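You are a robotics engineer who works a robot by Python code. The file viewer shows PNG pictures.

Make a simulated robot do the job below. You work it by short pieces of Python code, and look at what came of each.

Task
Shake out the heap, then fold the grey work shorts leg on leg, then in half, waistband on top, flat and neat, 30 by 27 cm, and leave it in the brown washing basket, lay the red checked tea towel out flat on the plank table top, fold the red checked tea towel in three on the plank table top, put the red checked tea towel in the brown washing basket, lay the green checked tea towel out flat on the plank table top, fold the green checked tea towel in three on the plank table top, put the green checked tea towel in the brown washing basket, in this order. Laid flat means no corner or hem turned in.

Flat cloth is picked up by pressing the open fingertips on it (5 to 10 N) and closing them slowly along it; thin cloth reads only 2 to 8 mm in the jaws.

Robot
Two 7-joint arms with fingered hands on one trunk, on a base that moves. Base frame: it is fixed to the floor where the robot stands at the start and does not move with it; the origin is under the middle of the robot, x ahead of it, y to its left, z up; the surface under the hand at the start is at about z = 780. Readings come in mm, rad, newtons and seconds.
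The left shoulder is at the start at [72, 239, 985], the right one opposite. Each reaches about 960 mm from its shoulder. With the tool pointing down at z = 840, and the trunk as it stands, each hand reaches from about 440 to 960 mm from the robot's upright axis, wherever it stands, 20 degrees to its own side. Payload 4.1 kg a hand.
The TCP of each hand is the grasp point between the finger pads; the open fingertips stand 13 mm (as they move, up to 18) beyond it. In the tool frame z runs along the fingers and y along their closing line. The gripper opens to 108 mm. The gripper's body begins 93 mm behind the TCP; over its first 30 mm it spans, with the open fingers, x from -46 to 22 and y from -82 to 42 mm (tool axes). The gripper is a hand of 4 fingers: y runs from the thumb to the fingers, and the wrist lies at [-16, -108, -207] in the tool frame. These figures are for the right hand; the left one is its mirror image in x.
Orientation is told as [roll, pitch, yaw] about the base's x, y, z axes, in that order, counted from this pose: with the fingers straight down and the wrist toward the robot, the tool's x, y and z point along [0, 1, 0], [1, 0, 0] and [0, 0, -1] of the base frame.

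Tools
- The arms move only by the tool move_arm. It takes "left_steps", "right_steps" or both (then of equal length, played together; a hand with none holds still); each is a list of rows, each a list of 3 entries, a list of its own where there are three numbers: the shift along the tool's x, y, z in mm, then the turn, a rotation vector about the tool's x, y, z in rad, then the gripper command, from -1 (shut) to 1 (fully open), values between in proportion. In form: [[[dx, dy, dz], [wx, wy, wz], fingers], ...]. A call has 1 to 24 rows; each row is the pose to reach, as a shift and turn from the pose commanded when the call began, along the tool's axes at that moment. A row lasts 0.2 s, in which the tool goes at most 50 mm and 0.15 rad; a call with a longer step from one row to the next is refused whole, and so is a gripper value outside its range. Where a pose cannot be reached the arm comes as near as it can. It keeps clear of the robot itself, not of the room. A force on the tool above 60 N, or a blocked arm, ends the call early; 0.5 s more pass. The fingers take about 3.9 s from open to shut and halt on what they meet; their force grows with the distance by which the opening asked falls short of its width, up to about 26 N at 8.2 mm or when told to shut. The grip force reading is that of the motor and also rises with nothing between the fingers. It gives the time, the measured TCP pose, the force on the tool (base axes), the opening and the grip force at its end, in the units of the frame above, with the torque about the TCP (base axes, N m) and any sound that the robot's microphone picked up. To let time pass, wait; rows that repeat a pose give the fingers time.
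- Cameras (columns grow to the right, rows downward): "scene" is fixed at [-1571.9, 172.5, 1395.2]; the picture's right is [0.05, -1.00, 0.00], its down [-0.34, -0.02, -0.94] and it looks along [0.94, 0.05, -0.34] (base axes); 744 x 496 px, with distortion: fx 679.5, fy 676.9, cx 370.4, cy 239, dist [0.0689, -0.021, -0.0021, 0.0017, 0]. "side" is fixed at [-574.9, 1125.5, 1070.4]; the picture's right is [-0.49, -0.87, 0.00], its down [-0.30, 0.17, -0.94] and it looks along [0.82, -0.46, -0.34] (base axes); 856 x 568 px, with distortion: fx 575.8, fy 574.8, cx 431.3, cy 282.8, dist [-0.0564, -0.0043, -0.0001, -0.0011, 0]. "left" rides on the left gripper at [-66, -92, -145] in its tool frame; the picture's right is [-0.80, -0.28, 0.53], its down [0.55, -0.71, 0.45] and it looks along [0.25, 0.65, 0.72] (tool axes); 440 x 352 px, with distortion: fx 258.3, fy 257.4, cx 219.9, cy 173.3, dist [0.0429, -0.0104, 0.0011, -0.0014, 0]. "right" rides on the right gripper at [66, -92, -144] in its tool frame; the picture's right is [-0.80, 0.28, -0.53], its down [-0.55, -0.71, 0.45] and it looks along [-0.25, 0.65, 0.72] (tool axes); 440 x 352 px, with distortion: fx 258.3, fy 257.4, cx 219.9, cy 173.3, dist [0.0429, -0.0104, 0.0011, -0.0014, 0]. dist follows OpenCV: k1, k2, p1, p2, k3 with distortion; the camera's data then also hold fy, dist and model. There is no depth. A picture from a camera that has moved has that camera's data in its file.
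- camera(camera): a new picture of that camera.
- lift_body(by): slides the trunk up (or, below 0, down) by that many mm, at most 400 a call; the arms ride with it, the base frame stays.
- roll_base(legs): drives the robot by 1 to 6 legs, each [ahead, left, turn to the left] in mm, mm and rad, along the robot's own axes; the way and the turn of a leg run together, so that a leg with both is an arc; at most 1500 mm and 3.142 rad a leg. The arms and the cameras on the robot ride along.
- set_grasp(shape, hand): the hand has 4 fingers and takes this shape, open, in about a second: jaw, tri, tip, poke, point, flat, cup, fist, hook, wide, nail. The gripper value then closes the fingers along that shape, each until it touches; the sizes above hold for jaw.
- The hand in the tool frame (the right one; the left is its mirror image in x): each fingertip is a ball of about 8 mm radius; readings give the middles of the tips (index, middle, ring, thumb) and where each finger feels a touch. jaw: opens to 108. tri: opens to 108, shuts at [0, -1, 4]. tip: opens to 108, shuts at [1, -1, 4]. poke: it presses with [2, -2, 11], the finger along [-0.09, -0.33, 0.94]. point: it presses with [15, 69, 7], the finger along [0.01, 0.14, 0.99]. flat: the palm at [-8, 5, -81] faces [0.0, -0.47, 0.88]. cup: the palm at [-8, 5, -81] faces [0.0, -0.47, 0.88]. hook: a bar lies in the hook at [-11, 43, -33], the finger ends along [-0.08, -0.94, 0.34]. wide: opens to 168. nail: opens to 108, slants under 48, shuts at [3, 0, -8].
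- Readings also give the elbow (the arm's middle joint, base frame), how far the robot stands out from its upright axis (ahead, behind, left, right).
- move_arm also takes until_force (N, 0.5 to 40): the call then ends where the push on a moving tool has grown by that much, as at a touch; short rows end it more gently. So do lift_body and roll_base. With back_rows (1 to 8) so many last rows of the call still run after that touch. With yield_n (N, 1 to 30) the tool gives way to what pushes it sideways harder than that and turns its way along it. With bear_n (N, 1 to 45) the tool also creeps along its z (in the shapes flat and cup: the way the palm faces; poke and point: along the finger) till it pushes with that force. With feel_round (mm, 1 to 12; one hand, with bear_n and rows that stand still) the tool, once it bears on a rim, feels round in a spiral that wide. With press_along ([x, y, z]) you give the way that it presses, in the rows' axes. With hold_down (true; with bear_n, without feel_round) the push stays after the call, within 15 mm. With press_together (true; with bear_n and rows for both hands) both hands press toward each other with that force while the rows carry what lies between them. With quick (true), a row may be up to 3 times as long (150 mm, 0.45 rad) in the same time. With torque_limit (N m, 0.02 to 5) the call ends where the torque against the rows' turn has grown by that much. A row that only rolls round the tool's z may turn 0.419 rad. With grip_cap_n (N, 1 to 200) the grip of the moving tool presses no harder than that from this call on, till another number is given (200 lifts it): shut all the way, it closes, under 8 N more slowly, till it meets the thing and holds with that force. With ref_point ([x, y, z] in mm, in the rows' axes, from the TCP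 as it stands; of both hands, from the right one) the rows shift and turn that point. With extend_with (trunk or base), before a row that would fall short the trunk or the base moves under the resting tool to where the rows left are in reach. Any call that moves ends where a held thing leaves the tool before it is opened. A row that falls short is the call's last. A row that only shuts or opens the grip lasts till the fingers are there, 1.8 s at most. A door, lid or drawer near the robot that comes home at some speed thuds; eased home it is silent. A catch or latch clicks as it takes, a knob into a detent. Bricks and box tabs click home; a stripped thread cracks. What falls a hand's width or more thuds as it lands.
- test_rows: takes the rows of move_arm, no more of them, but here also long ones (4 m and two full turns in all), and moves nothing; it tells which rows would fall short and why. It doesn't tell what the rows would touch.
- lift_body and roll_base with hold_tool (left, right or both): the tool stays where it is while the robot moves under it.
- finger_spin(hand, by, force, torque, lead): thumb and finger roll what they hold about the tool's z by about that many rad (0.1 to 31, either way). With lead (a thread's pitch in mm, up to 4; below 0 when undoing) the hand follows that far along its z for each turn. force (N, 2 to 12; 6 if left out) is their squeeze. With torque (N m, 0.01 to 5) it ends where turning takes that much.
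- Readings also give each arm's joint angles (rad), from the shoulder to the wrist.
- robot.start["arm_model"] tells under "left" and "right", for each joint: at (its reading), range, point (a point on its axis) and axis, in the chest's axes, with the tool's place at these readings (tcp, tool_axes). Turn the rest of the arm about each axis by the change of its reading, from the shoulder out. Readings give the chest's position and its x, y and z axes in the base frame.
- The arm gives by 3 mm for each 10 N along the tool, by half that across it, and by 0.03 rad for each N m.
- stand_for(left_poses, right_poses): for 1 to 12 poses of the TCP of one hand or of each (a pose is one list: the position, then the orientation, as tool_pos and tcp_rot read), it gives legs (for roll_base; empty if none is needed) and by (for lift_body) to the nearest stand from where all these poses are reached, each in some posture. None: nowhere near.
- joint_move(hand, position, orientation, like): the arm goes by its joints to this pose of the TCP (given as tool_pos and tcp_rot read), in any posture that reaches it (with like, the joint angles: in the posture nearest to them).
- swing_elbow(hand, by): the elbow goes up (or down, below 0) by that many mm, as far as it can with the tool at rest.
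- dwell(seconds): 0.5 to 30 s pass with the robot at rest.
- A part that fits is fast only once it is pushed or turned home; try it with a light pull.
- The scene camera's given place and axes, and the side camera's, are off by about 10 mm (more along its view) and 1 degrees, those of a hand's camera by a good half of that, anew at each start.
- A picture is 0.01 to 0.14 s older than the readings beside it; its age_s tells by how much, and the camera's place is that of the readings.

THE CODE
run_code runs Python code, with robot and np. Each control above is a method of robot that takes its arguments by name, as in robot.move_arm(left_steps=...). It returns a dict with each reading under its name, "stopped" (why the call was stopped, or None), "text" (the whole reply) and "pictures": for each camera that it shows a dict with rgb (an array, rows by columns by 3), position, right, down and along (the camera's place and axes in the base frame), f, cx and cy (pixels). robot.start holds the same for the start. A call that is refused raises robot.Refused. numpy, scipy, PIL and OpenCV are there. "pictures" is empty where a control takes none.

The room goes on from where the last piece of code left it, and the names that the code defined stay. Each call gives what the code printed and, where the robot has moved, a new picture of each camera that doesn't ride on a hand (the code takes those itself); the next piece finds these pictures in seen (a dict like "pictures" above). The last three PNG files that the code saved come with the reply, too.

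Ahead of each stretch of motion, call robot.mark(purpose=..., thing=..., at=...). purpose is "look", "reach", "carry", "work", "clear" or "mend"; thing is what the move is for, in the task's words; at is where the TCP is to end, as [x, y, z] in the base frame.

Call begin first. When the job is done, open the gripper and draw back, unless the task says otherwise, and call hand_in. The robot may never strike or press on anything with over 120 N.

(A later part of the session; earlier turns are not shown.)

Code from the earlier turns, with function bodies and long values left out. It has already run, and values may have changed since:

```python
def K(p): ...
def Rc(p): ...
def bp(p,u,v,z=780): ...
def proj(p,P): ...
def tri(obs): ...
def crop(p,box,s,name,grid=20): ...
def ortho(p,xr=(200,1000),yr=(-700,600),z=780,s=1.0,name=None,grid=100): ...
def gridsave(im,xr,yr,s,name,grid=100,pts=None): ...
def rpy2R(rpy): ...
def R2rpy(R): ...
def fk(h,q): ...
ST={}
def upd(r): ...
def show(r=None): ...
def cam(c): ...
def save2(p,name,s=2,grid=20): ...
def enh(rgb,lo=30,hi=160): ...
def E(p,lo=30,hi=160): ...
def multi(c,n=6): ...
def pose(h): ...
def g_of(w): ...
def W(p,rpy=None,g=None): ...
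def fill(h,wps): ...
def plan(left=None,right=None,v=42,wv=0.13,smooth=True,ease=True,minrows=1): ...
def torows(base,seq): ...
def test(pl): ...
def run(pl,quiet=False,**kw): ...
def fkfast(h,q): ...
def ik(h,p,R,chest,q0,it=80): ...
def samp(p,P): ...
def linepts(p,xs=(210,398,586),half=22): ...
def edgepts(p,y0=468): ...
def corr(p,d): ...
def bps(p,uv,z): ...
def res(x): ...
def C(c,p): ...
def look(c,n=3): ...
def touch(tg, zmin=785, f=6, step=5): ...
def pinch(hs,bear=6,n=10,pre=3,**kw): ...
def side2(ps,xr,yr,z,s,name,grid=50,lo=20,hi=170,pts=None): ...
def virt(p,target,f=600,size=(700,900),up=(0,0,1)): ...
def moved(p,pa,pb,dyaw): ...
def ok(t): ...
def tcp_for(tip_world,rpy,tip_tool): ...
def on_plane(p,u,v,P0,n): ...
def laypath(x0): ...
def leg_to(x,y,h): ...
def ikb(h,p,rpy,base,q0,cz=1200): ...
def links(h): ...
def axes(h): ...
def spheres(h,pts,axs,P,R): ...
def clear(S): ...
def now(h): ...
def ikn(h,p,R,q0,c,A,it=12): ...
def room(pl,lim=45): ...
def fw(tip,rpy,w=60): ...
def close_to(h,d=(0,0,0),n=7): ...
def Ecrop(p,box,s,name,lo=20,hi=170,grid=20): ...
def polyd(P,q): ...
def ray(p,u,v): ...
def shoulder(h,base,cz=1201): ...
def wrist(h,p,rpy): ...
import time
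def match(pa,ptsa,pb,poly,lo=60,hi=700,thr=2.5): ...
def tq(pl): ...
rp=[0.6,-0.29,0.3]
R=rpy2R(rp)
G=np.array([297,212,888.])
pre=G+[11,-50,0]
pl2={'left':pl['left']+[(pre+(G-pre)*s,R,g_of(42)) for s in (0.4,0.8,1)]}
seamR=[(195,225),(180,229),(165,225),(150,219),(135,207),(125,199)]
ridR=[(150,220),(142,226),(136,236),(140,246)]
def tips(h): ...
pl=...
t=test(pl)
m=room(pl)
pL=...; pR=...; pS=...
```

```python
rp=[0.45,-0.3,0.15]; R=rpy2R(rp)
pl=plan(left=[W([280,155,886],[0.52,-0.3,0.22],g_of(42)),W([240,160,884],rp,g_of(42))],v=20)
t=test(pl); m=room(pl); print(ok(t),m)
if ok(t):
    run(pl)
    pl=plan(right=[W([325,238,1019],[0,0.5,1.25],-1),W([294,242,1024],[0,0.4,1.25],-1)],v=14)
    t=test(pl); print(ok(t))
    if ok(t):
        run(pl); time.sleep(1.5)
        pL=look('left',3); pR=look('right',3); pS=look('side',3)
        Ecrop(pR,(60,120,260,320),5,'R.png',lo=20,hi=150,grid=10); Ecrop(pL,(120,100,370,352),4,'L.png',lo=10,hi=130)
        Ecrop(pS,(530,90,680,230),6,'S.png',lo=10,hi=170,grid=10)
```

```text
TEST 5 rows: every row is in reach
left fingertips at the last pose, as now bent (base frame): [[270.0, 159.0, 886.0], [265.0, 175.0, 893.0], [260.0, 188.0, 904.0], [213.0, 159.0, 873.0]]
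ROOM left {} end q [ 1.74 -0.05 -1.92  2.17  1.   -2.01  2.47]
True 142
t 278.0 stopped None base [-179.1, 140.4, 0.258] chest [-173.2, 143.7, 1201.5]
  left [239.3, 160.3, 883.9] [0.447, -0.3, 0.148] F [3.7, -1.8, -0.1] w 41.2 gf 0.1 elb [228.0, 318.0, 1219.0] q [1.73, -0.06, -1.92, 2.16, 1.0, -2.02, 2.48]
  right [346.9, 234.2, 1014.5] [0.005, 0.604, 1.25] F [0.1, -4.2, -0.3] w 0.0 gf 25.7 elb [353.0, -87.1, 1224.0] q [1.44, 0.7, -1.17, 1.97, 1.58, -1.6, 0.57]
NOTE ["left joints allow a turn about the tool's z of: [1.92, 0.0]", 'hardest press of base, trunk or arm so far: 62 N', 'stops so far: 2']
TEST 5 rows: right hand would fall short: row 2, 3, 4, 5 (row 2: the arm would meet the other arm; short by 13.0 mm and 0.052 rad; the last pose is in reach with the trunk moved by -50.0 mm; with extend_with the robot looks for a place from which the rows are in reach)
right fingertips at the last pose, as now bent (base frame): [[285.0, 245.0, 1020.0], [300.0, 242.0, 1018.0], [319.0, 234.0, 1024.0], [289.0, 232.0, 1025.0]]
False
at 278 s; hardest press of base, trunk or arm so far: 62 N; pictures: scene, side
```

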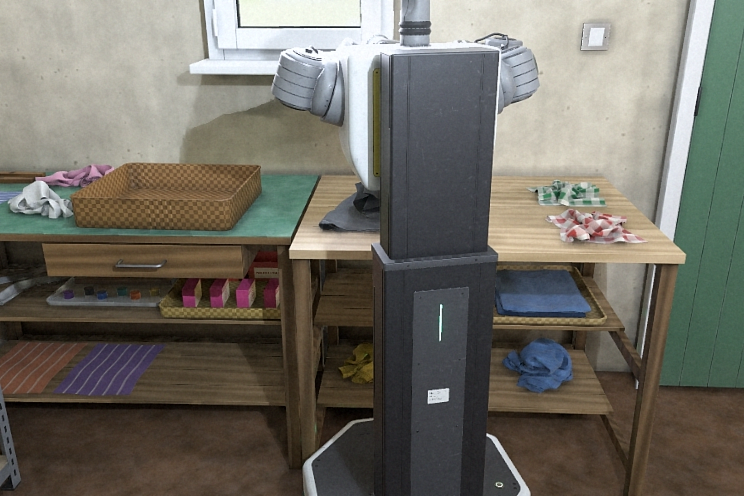

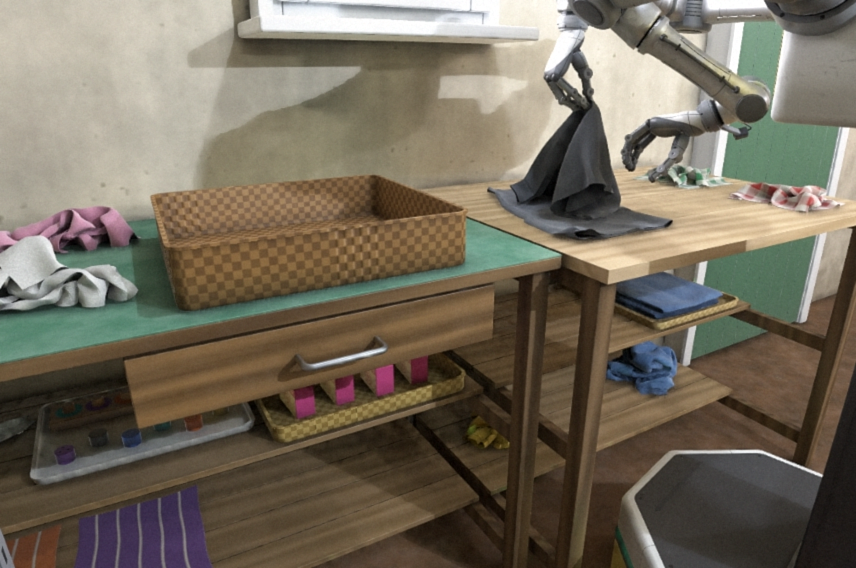

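```python
from scipy.spatial.transform import Rotation as Rot
R0=rpy2R([0,0.55,1.25])
for ang,xx in ((0.35,294),(0.45,294),(0.5,300)):
    R1=Rot.from_rotvec([0,ang,0]).as_matrix()@R0
    pl=plan(right=[W([xx,238,1026],R1,-1)],v=14,wv=0.08)
    o,tx=tq(pl); print(ang,xx,o,tx)
    if o: break
if o:
    run(pl); time.sleep(1.5)
    pL=look('left',3); pR=look('right',3); pS=look('side',3)
    Ecrop(pR,(60,120,300,352),4,'R.png',lo=20,hi=150,grid=10); Ecrop(pL,(120,100,370,352),4,'L.png',lo=10,hi=130)
    Ecrop(pS,(530,90,680,230),6,'S.png',lo=10,hi=170,grid=10)
```

```text
0.35 294 False TEST 17 rows: right hand would fall short: row 4, 5, 6, 7, 8, 9, 10, 11, 12, 13, 14, 15, 16, 17 (row 4: the arm would meet the other arm; short by 5.0 mm and 0.122 rad; t
0.45 294 False TEST 17 rows: right hand would fall short: row 5, 6, 7, 8, 9, 10, 11, 12, 13, 14, 15, 16, 17 (row 5: the arm would meet the other arm; short by 4.0 mm and 0.105 rad; the 
0.5 300 False TEST 17 rows: right hand would fall short: row 7, 8, 9, 10, 11, 12, 13, 14, 15, 16, 17 (row 7: the arm would meet the other arm; short by 2.0 mm and 0.052 rad; the last p
at 278 s; hardest press of base, trunk or arm so far: 62 N; pictures: scene, side
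```

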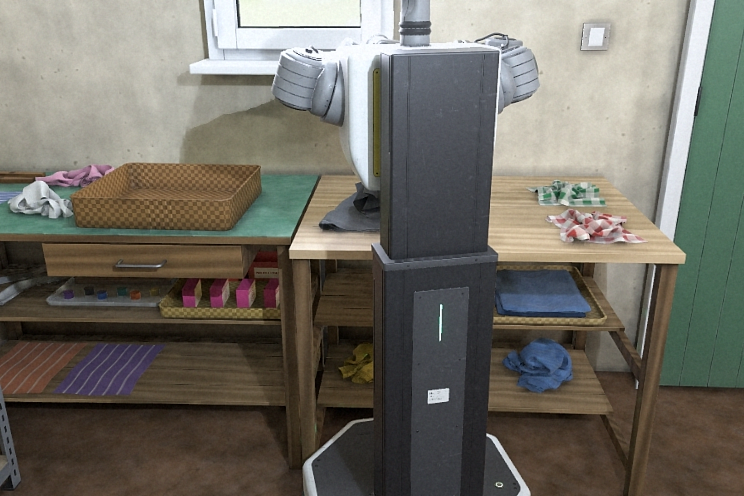

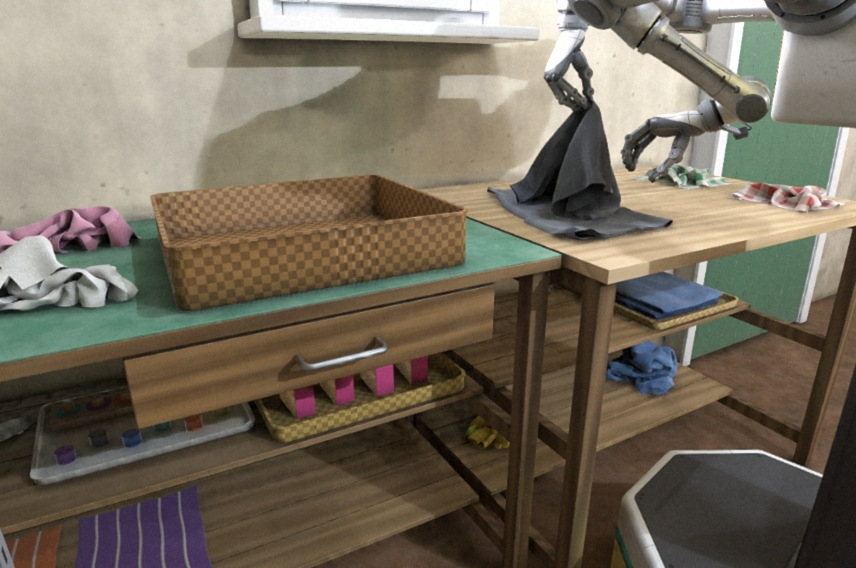

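```python
r=robot.roll_base(legs=[[-70,0,0]],hold_tool='both'); upd(r); show()
for ang,xx in ((0.2,294),(0.35,294),(0.45,294),(0.5,300)):
    R1=Rot.from_rotvec([0,ang,0]).as_matrix()@R0
    pl=plan(right=[W([xx,238,1026],R1,-1)],v=20,wv=0.12)
    o,tx=tq(pl); print(ang,xx,o,tx)
    if o: break
if o:
    run(pl); time.sleep(1.5)
    pL=look('left',3); pR=look('right',3); pS=look('side',3)
    Ecrop(pR,(60,120,300,352),4,'R.png',lo=20,hi=150,grid=10); Ecrop(pL,(120,100,370,352),4,'L.png',lo=10,hi=130)
    Ecrop(pS,(530,90,680,230),6,'S.png',lo=10,hi=170,grid=10)
```

```text
t 281.0 stopped None base [-245.3, 124.3, 0.253] chest [-239.4, 126.4, 1196.5]
  left [241.0, 159.0, 883.8] [0.449, -0.299, 0.147] F [1.6, -0.7, -0.7] w 41.2 gf 0.1 elb [166.0, 328.0, 1239.0] q [1.77, 0.04, -1.97, 2.06, 0.92, -1.86, 2.33]
  right [348.0, 232.5, 1014.7] [0.005, 0.604, 1.246] F [0.0, -2.3, -1.9] w 0.0 gf 25.9 elb [287.0, -80.0, 1221.0] q [1.47, 0.63, -1.17, 1.71, 1.57, -1.61, 0.38]
0.2 294 False TEST 12 rows: right hand would fall short: row 11, 12 (row 11: the arm would meet the other arm; short by 2.0 mm and 0.052 rad; the last pose is in reach with the trunk m
0.35 294 True TEST 12 rows: every row is in reach
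t 284.5 stopped None base [-245.3, 124.3, 0.253] chest [-239.8, 126.0, 1198.1]
  left [240.8, 158.9, 883.5] [0.449, -0.299, 0.147] F [0.8, -2.1, 1.8] w 41.2 gf 0.1 elb [166.0, 328.0, 1239.0] q [1.76, 0.03, -1.97, 2.06, 0.92, -1.86, 2.33]
  right [331.3, 285.1, 1014.7] [0.232, 0.059, 0.18] F [1.3, -0.6, -1.0] w 0.0 gf 26.1 elb [281.0, -133.0, 1186.0] q [1.34, 0.74, -1.25, 2.16, 0.86, -1.49, 1.86]
NOTE ["right joints allow a turn about the tool's z of: [0.0, -4.363]", 'hardest press of base, trunk or arm so far: 62 N', 'stops so far: 2']
at 287 s; hardest press of base, trunk or arm so far: 62 N; pictures: scene, side, R.png, L.png, S.png
```

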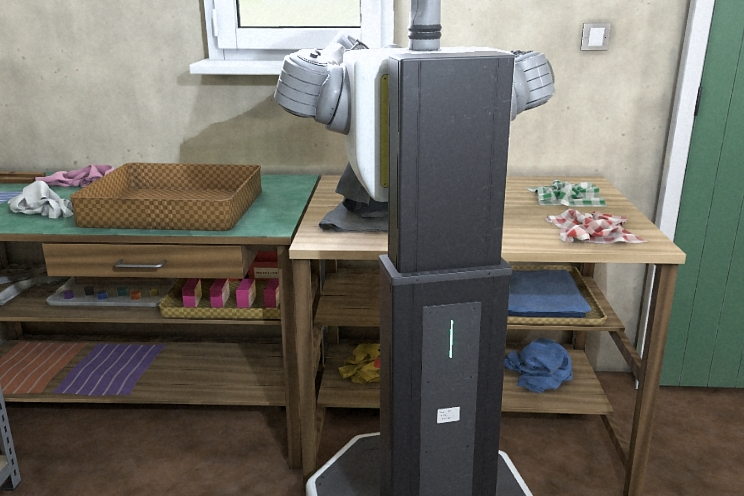

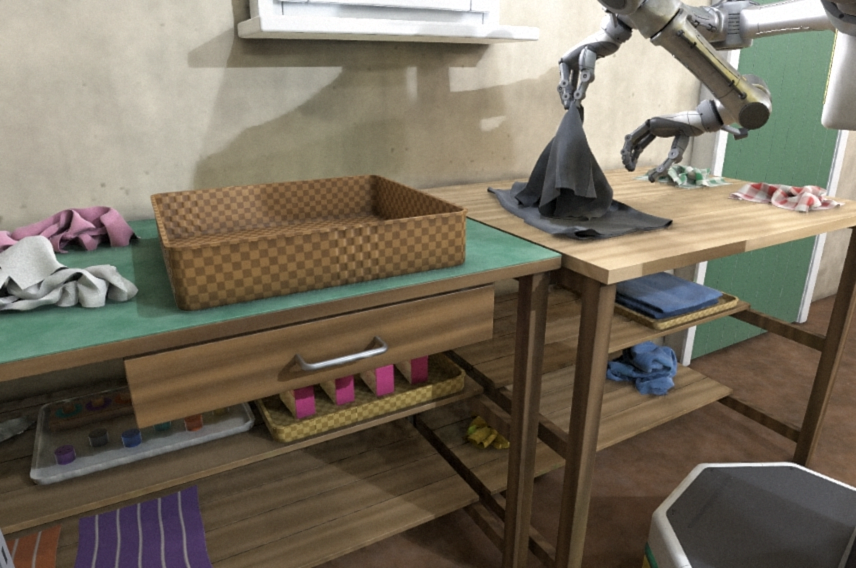

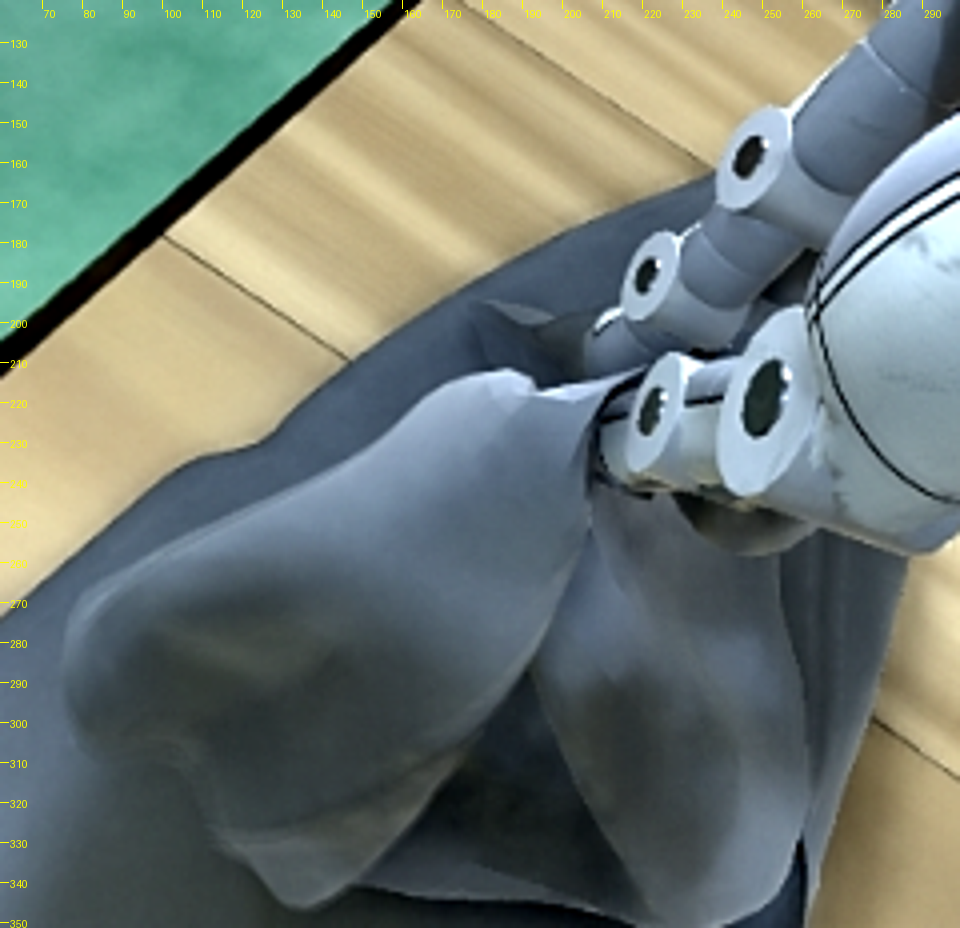

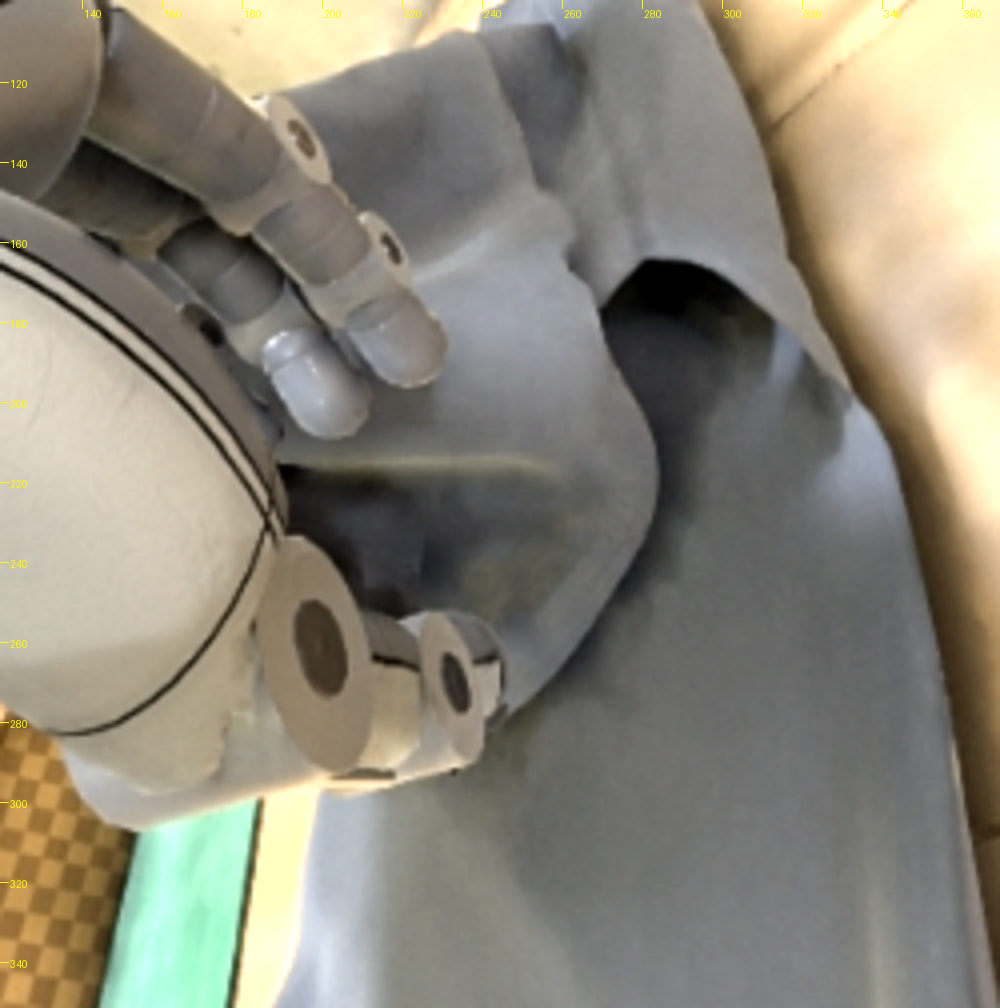

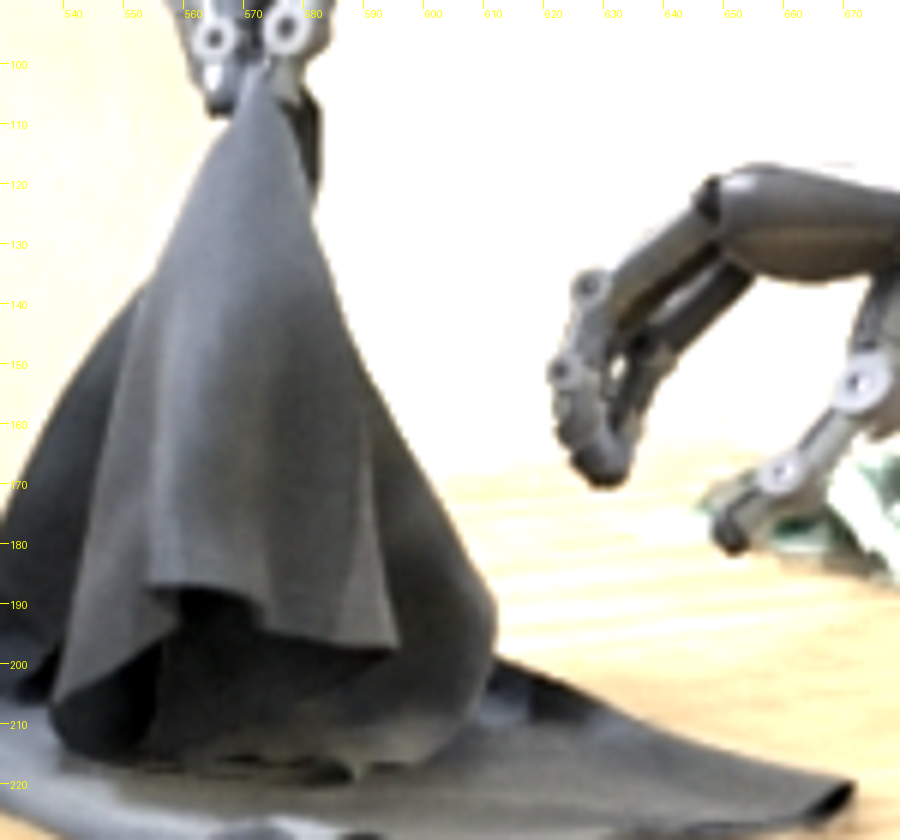

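```python
import types
used=set()
def names(co):
    s=set(co.co_names)
    for c in co.co_consts:
        if isinstance(c,types.CodeType): s|=names(c)
    return s
for k,v in list(globals().items()):
    if isinstance(v,types.FunctionType) and v.__code__.co_filename.startswith('code'):
        used|=names(v.__code__)
gl={k:type(globals()[k]).__name__ for k in used if k in globals() and not isinstance(globals()[k],(types.FunctionType,types.ModuleType))}
print(gl)
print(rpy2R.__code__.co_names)
R0=np.array([[0,1,0],[1,0,0],[0,0,-1.]])
print(rpy2R([0,0,0])); print(tips('right').round(), tips('left').round())
```

```text
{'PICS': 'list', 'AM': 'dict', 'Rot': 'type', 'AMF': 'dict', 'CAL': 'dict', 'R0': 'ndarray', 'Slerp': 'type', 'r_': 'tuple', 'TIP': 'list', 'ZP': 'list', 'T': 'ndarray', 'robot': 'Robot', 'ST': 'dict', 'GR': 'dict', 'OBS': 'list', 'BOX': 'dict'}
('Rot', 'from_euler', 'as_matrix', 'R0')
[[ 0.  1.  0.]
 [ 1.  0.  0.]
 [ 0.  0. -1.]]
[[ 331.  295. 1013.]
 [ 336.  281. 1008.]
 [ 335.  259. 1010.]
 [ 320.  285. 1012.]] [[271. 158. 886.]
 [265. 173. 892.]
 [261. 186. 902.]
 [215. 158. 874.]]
at 287 s; hardest press of base, trunk or arm so far: 62 N; pictures: none, as the robot has not moved
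```

```python
pL=look('left',3); pR=look('right',3); pS=look('side',3)
print('corner',tri([(pR,135,346),(pS,596,197)]))
print('hem2',tri([(pR,112,326),(pS,574,196)]))
print('bulge',tri([(pR,77,280),(pS,556,187)]))
seamS=[(579,112),(582,126),(587,145),(591,160),(593,180),(596,197)]
match(pR,[(207,252),(200,270),(190,288),(176,306),(165,322),(150,339),(135,346)],pS,seamS)
print('panel ridge')
match(pL,[(190,216),(220,216),(250,216),(270,222)],pR,[(193,290),(205,318),(222,350)],thr=5)
Ecrop(pL,(0,0,440,352),2,'L.png',lo=10,hi=150); Ecrop(pR,(0,0,440,352),2,'R.png',lo=10,hi=150)
```

```text
corner (array([246.13545788, 284.03213862, 842.8325218 ]), [1.8724454587652453, 1.8724454587654236])
hem2 (array([255.28055803, 321.42454618, 845.70064188]), [11.4707878884077, 11.470787888407731])
bulge (array([264.42310642, 370.42253137, 866.16916387]), [5.053295104071723, 5.053295104071639])
(207, 252) [([311.0, 282.0, 987.0], [581.0, 120.0], 0.1)]
(200, 270) [([305.0, 278.0, 963.0], [584.0, 133.0], 0.1)]
(190, 288) [([296.0, 275.0, 939.0], [587.0, 145.0], 0.1)]
(176, 306) [([283.0, 275.0, 915.0], [590.0, 158.0], 0.0)]
(165, 322) [([273.0, 272.0, 871.0], [593.0, 180.0], 0.1)]
(150, 339) [([257.0, 273.0, 840.0], [597.0, 197.0], 1.0)]
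(135, 346) [([245.0, 283.0, 843.0], [598.0, 197.0], 1.9)]
panel ridge
(190, 216) [([295.0, 241.0, 877.0], [204.0, 317.0], 0.9)]
(220, 216) [([294.0, 221.0, 852.0], [212.0, 330.0], 0.0), ([321.0, 257.0, 834.0], [194.0, 291.0], 0.6)]
(250, 216) [([287.0, 197.0, 833.0], [222.0, 350.0], 0.1), ([332.0, 251.0, 796.0], [195.0, 290.0], 2.4)]
(270, 222) [([311.0, 222.0, 789.0], [203.0, 318.0], 1.4)]
at 287 s; hardest press of base, trunk or arm so far: 62 N; pictures: L.png, R.png
```

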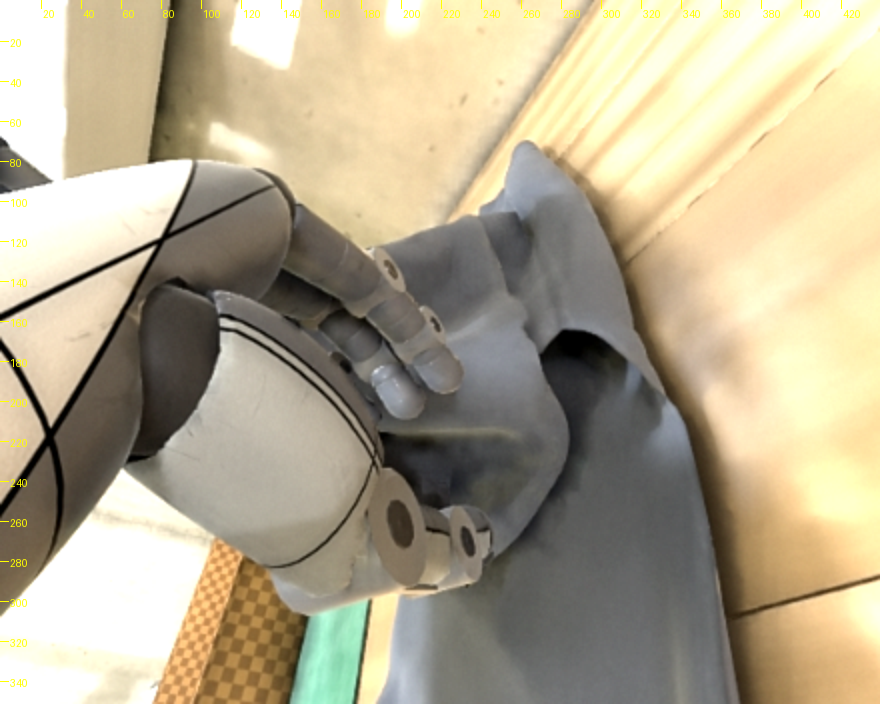

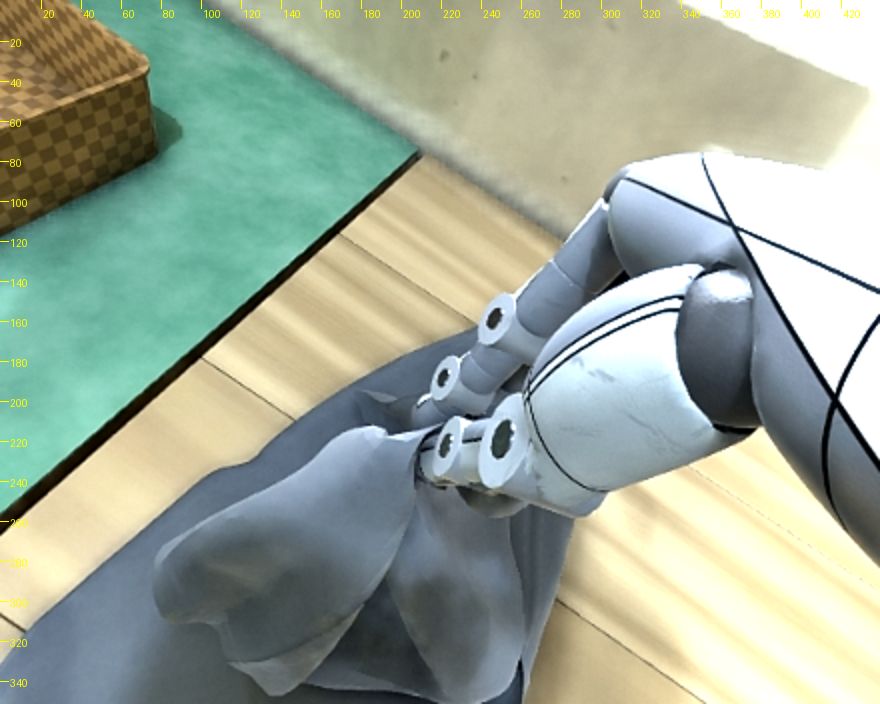

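```python
G=np.array([273,288,878.])
for rp in ([0.75,-0.15,-0.05],[0.65,-0.2,0.0],[0.55,-0.2,0.0]):
    pl=plan(left=[W([252,195,880],rp,g_of(40)),W([262,222,878],rp,g_of(40)),W([270,248,878],rp,g_of(40)),W(G,rp,g_of(40))],v=16)
    o,tx=tq(pl); print(rp,o,tx)
    if o: break
if o and room(pl)>10:
    robot.mark(purpose='reach',thing='grey work shorts',at=G.tolist())
    run(pl); time.sleep(0.7)
    pL=look('left',3); pR=look('right',3); pS=look('side',3)
    Ecrop(pR,(60,150,300,352),4,'R.png',lo=20,hi=150,grid=10); Ecrop(pL,(120,100,370,352),4,'L.png',lo=10,hi=130)
    Ecrop(pS,(530,90,680,230),6,'S.png',lo=10,hi=170,grid=10)
```

```text
[0.75, -0.15, -0.05] True TEST 10 rows: every row is in reach
ROOM left {} end q [ 1.81  0.22 -2.2   2.12  0.8  -1.68  2.01]
t 289.5 stopped None base [-245.3, 124.3, 0.253] chest [-239.6, 126.6, 1195.5]
  left [272.8, 288.5, 878.4] [0.749, -0.154, -0.052] F [1.1, -3.2, 0.0] w 40.3 gf 0.1 elb [165.0, 410.0, 1262.0] q [1.77, 0.25, -2.15, 2.13, 0.78, -1.74, 1.97]
  right [331.8, 285.5, 1015.0] [0.232, 0.063, 0.182] F [1.4, -0.6, -1.3] w 0.0 gf 25.8 elb [282.0, -133.0, 1185.0] q [1.35, 0.74, -1.25, 2.16, 0.87, -1.49, 1.86]
NOTE ["left joints allow a turn about the tool's z of: [1.222, -0.698]", 'hardest press of base, trunk or arm so far: 62 N', 'stops so far: 2']
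at 290 s; hardest press of base, trunk or arm so far: 62 N; pictures: scene, side, R.png, L.png, S.png
```

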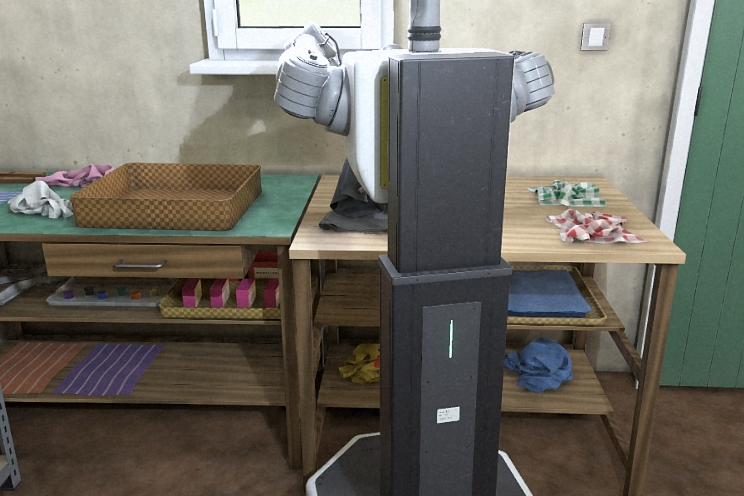

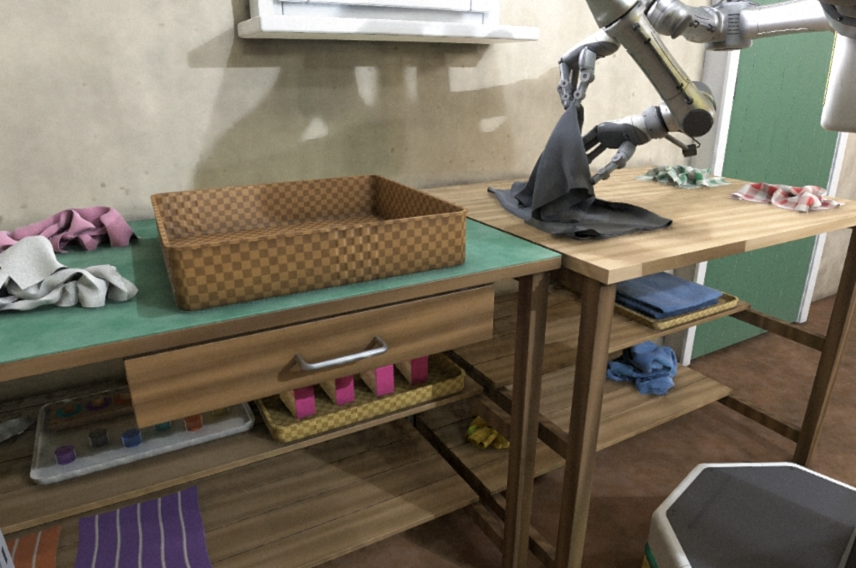

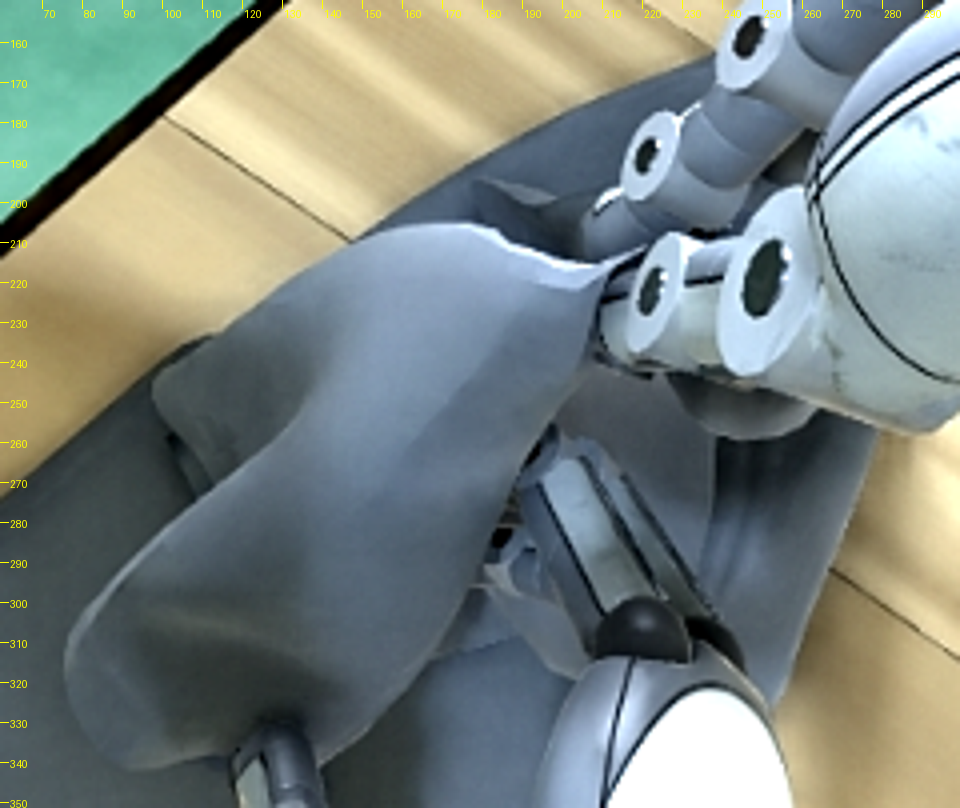

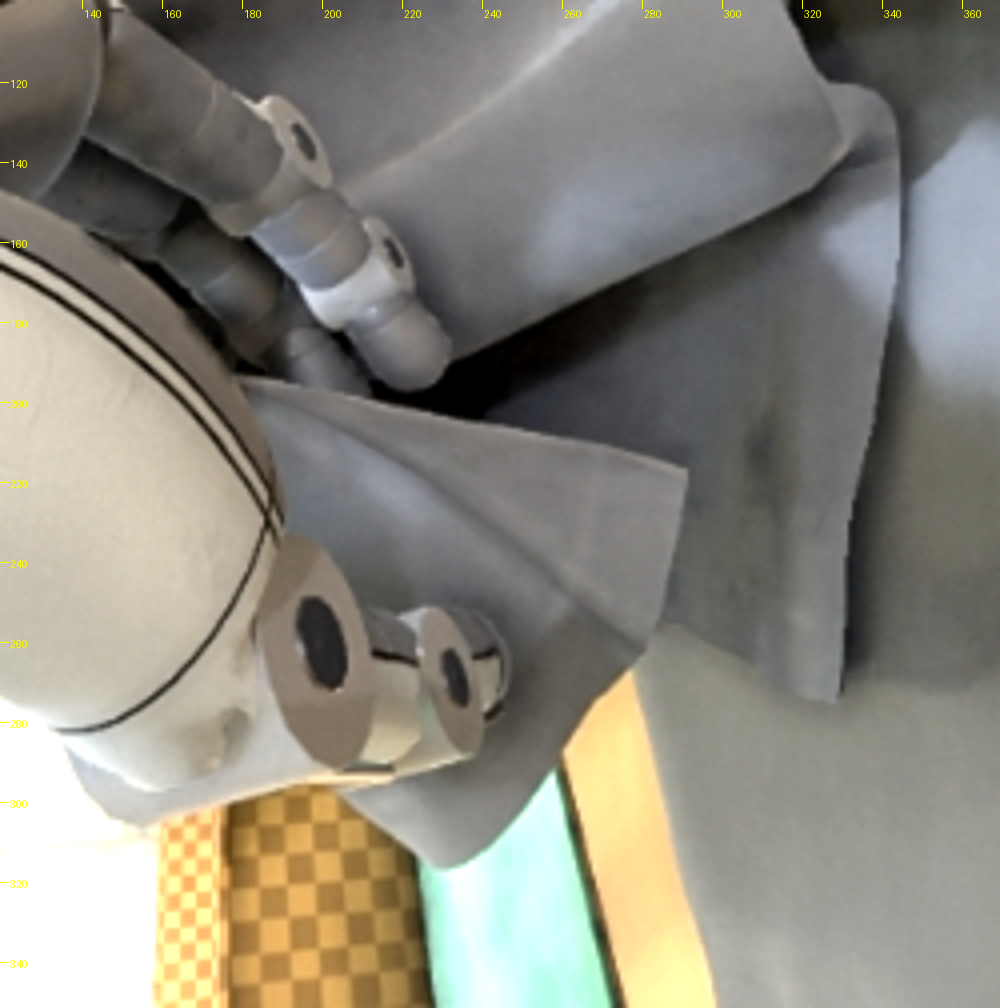

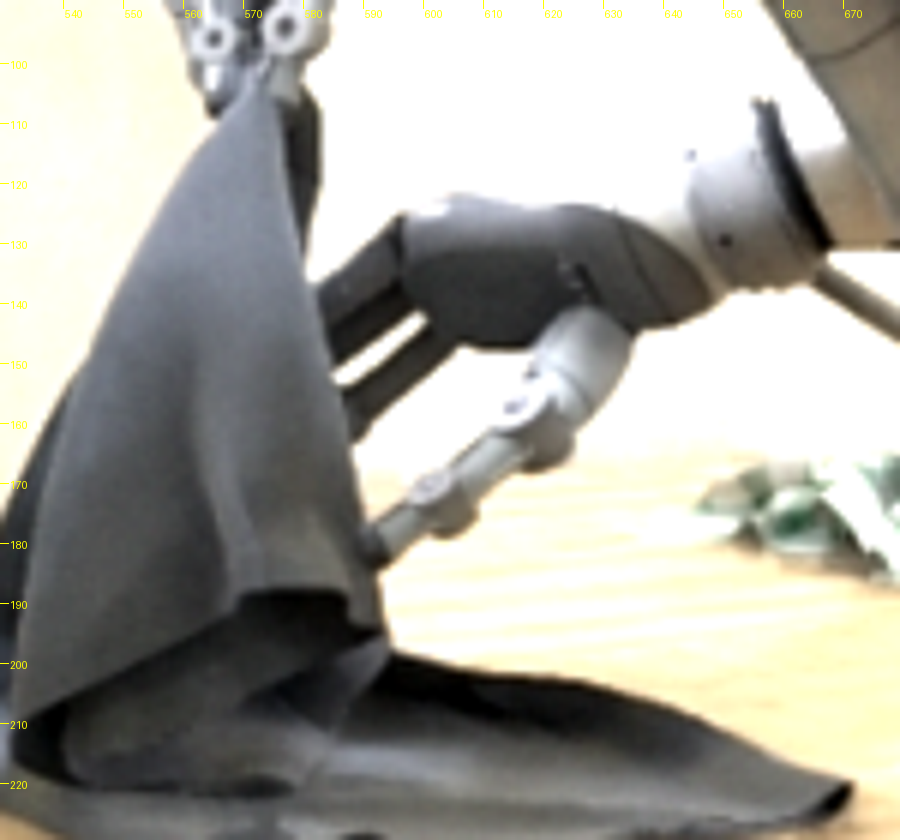

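```python
seamR=[(208,235),(197,255),(186,272),(177,295),(165,315),(150,332),(138,341),(128,348)]
match(pL,[(182,193),(205,198),(230,203),(260,209),(291,217)],pR,seamR,lo=60,hi=400,thr=6)
print(tri([(pL,291,217),(pS,594,195)]))
print(tips('left').round())
```

```text
(182, 193) [([288.0, 278.0, 904.0], [175.0, 300.0], 0.4)]
(205, 198) [([284.0, 277.0, 889.0], [170.0, 307.0], 0.1)]
(230, 203) [([279.0, 276.0, 873.0], [166.0, 313.0], 0.1)]
(260, 209) [([274.0, 275.0, 853.0], [161.0, 320.0], 0.3)]
(291, 217) [([269.0, 275.0, 833.0], [155.0, 326.0], 0.1)]
(array([265.76910196, 270.59076382, 839.38323747]), [3.091723179920918, 3.091723179920626])
[[301. 285. 874.]
 [300. 297. 887.]
 [299. 307. 900.]
 [245. 293. 873.]]
at 290 s; hardest press of base, trunk or arm so far: 62 N; pictures: none, as the robot has not moved
```

```python
Rl=rpy2R(rp); pg=np.array([270,291,878.])
seq=[(G+(pg-G)*min(1,f*1.5),Rl,g_of(40)+(-1-g_of(40))*f) for f in np.linspace(0,1,7)[1:]]+[(pg,Rl,-1)]*3
run({'left':seq})
pL=look('left',3); pR=look('right',3)
Ecrop(pR,(60,150,300,352),4,'R.png',lo=20,hi=150,grid=10); Ecrop(pL,(120,100,370,352),4,'L.png',lo=10,hi=130)
```

```text
t 292.8 stopped None base [-245.3, 124.3, 0.253] chest [-239.6, 126.7, 1195.5]
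  left [270.6, 290.9, 878.3] [0.749, -0.143, -0.052] F [3.8, -2.4, 0.5] w 7.3 gf 25.4 elb [164.0, 413.0, 1263.1] q [1.77, 0.26, -2.15, 2.14, 0.78, -1.74, 1.97]
  right [331.7, 285.6, 1014.8] [0.232, 0.063, 0.182] F [1.1, -0.7, -1.8] w 0.0 gf 26.1 elb [282.0, -133.0, 1185.0] q [1.35, 0.74, -1.25, 2.16, 0.87, -1.49, 1.86]
NOTE ["left joints allow a turn about the tool's z of: [1.222, -0.698]", 'hardest press of base, trunk or arm so far: 62 N', 'stops so far: 2']
at 293 s; hardest press of base, trunk or arm so far: 62 N; pictures: scene, side, R.png, L.png
```

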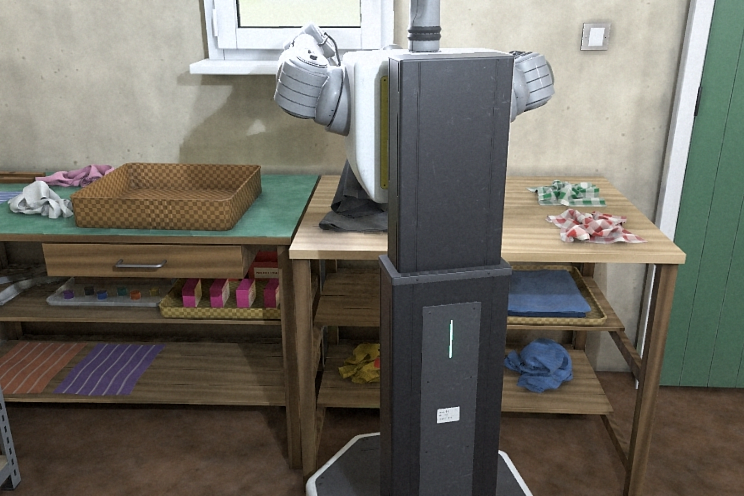

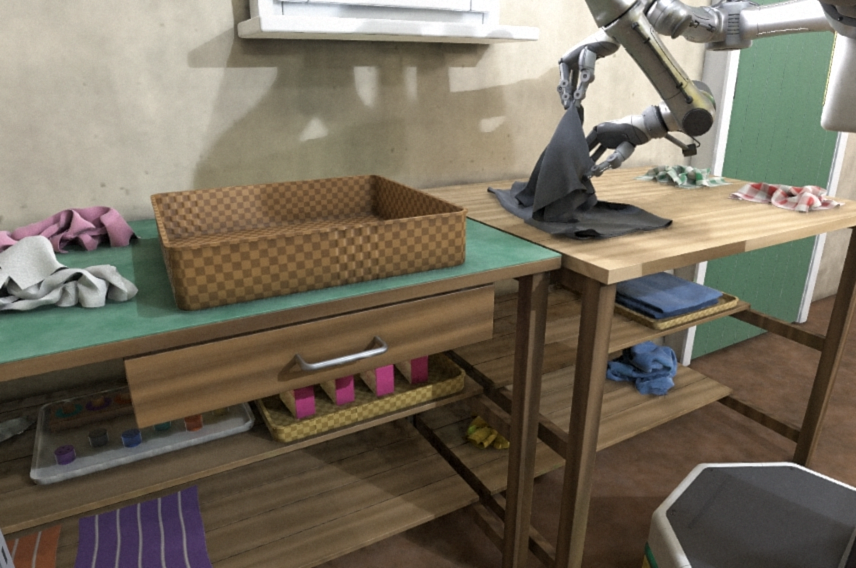

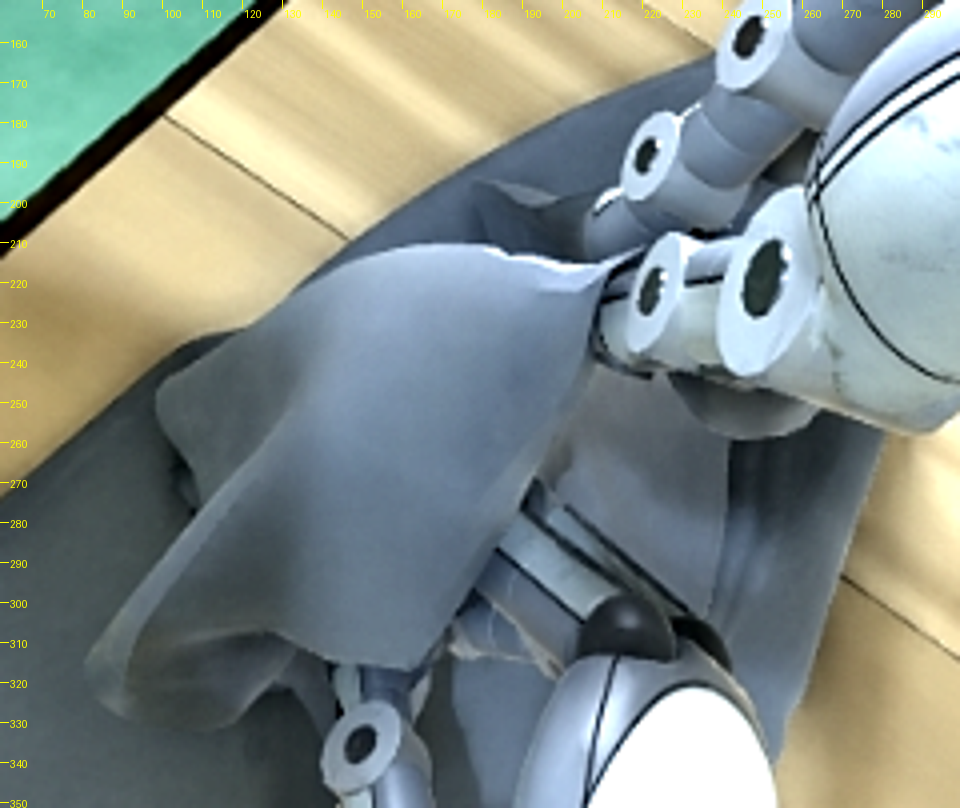

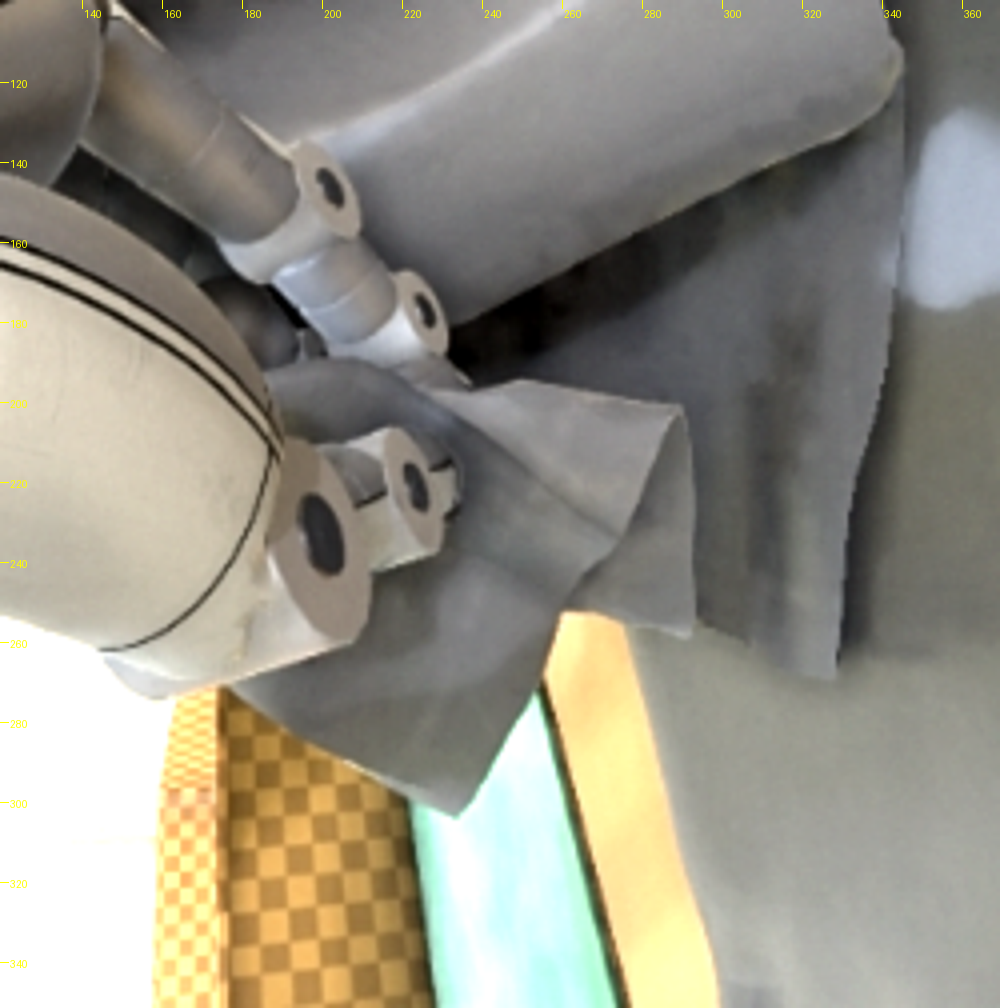

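```python
pl=plan(left=[W([227,295,915],[0.4,-0.1,-0.4],-1),W([196,268,980],[0.05,0,-0.85],-1),W([194,228,1032],[-0.2,0,-1.2],-1)],
        right=[W([333,272,1015],[0.28,0.06,0.45],-1),W([336,255,1015],[0.32,0.08,0.75],-1),W([338,238,1015],[0.35,0.1,1.05],-1)],v=25,wv=0.13)
print([round(float(np.linalg.norm(a[0]-b[0]))) for a,b in zip(pl['left'],pl['right'])])
o,tx=tq(pl); print(o,tx); m=room(pl)
if o and m>10:
    robot.mark(purpose='mend',thing='grey work shorts',at=[194,228,1032])
    run(pl); time.sleep(1.0)
    pL=look('left',3); pR=look('right',3); pS=look('side',3)
    Ecrop(pR,(0,0,440,352),2,'R.png',lo=20,hi=160); Ecrop(pL,(0,0,440,352),2,'L.png',lo=20,hi=160)
    Ecrop(pS,(470,70,720,270),4,'S.png',lo=10,hi=170)
```

```text
[148, 146, 145, 146, 145, 143, 141, 142, 143, 143, 142, 144, 145]
True TEST 13 rows: every row is in reach
ROOM left {} end q [ 2.24  0.78 -2.43  2.18  0.55  0.3   1.37]
ROOM right {} end q [ 1.31  0.94 -1.15  1.98  1.54 -0.97  0.64]
t 296.1 stopped None base [-245.3, 124.3, 0.253] chest [-239.7, 127.2, 1196.8]
  left [193.2, 228.0, 1031.6] [-0.199, 0.0, -1.194] F [1.5, -2.3, 1.4] w 6.0 gf 25.9 elb [35.0, 536.0, 1466.0] q [2.24, 0.79, -2.42, 2.19, 0.53, 0.27, 1.4]
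  right [338.5, 238.8, 1015.4] [0.346, 0.098, 1.049] F [-0.6, -1.7, 1.0] w 0.0 gf 25.9 elb [262.0, -211.0, 1207.0] q [1.31, 0.95, -1.16, 2.0, 1.53, -0.96, 0.65]
NOTE ["left joints allow a turn about the tool's z of: [1.92, -2.269]", "right joints allow a turn about the tool's z of: [3.142, -2.443]", 'hardest press of base, trunk or arm so far: 62 N', 'stops so far: 2']
at 297 s; hardest press of base, trunk or arm so far: 62 N; pictures: scene, side, R.png, L.png, S.png
```

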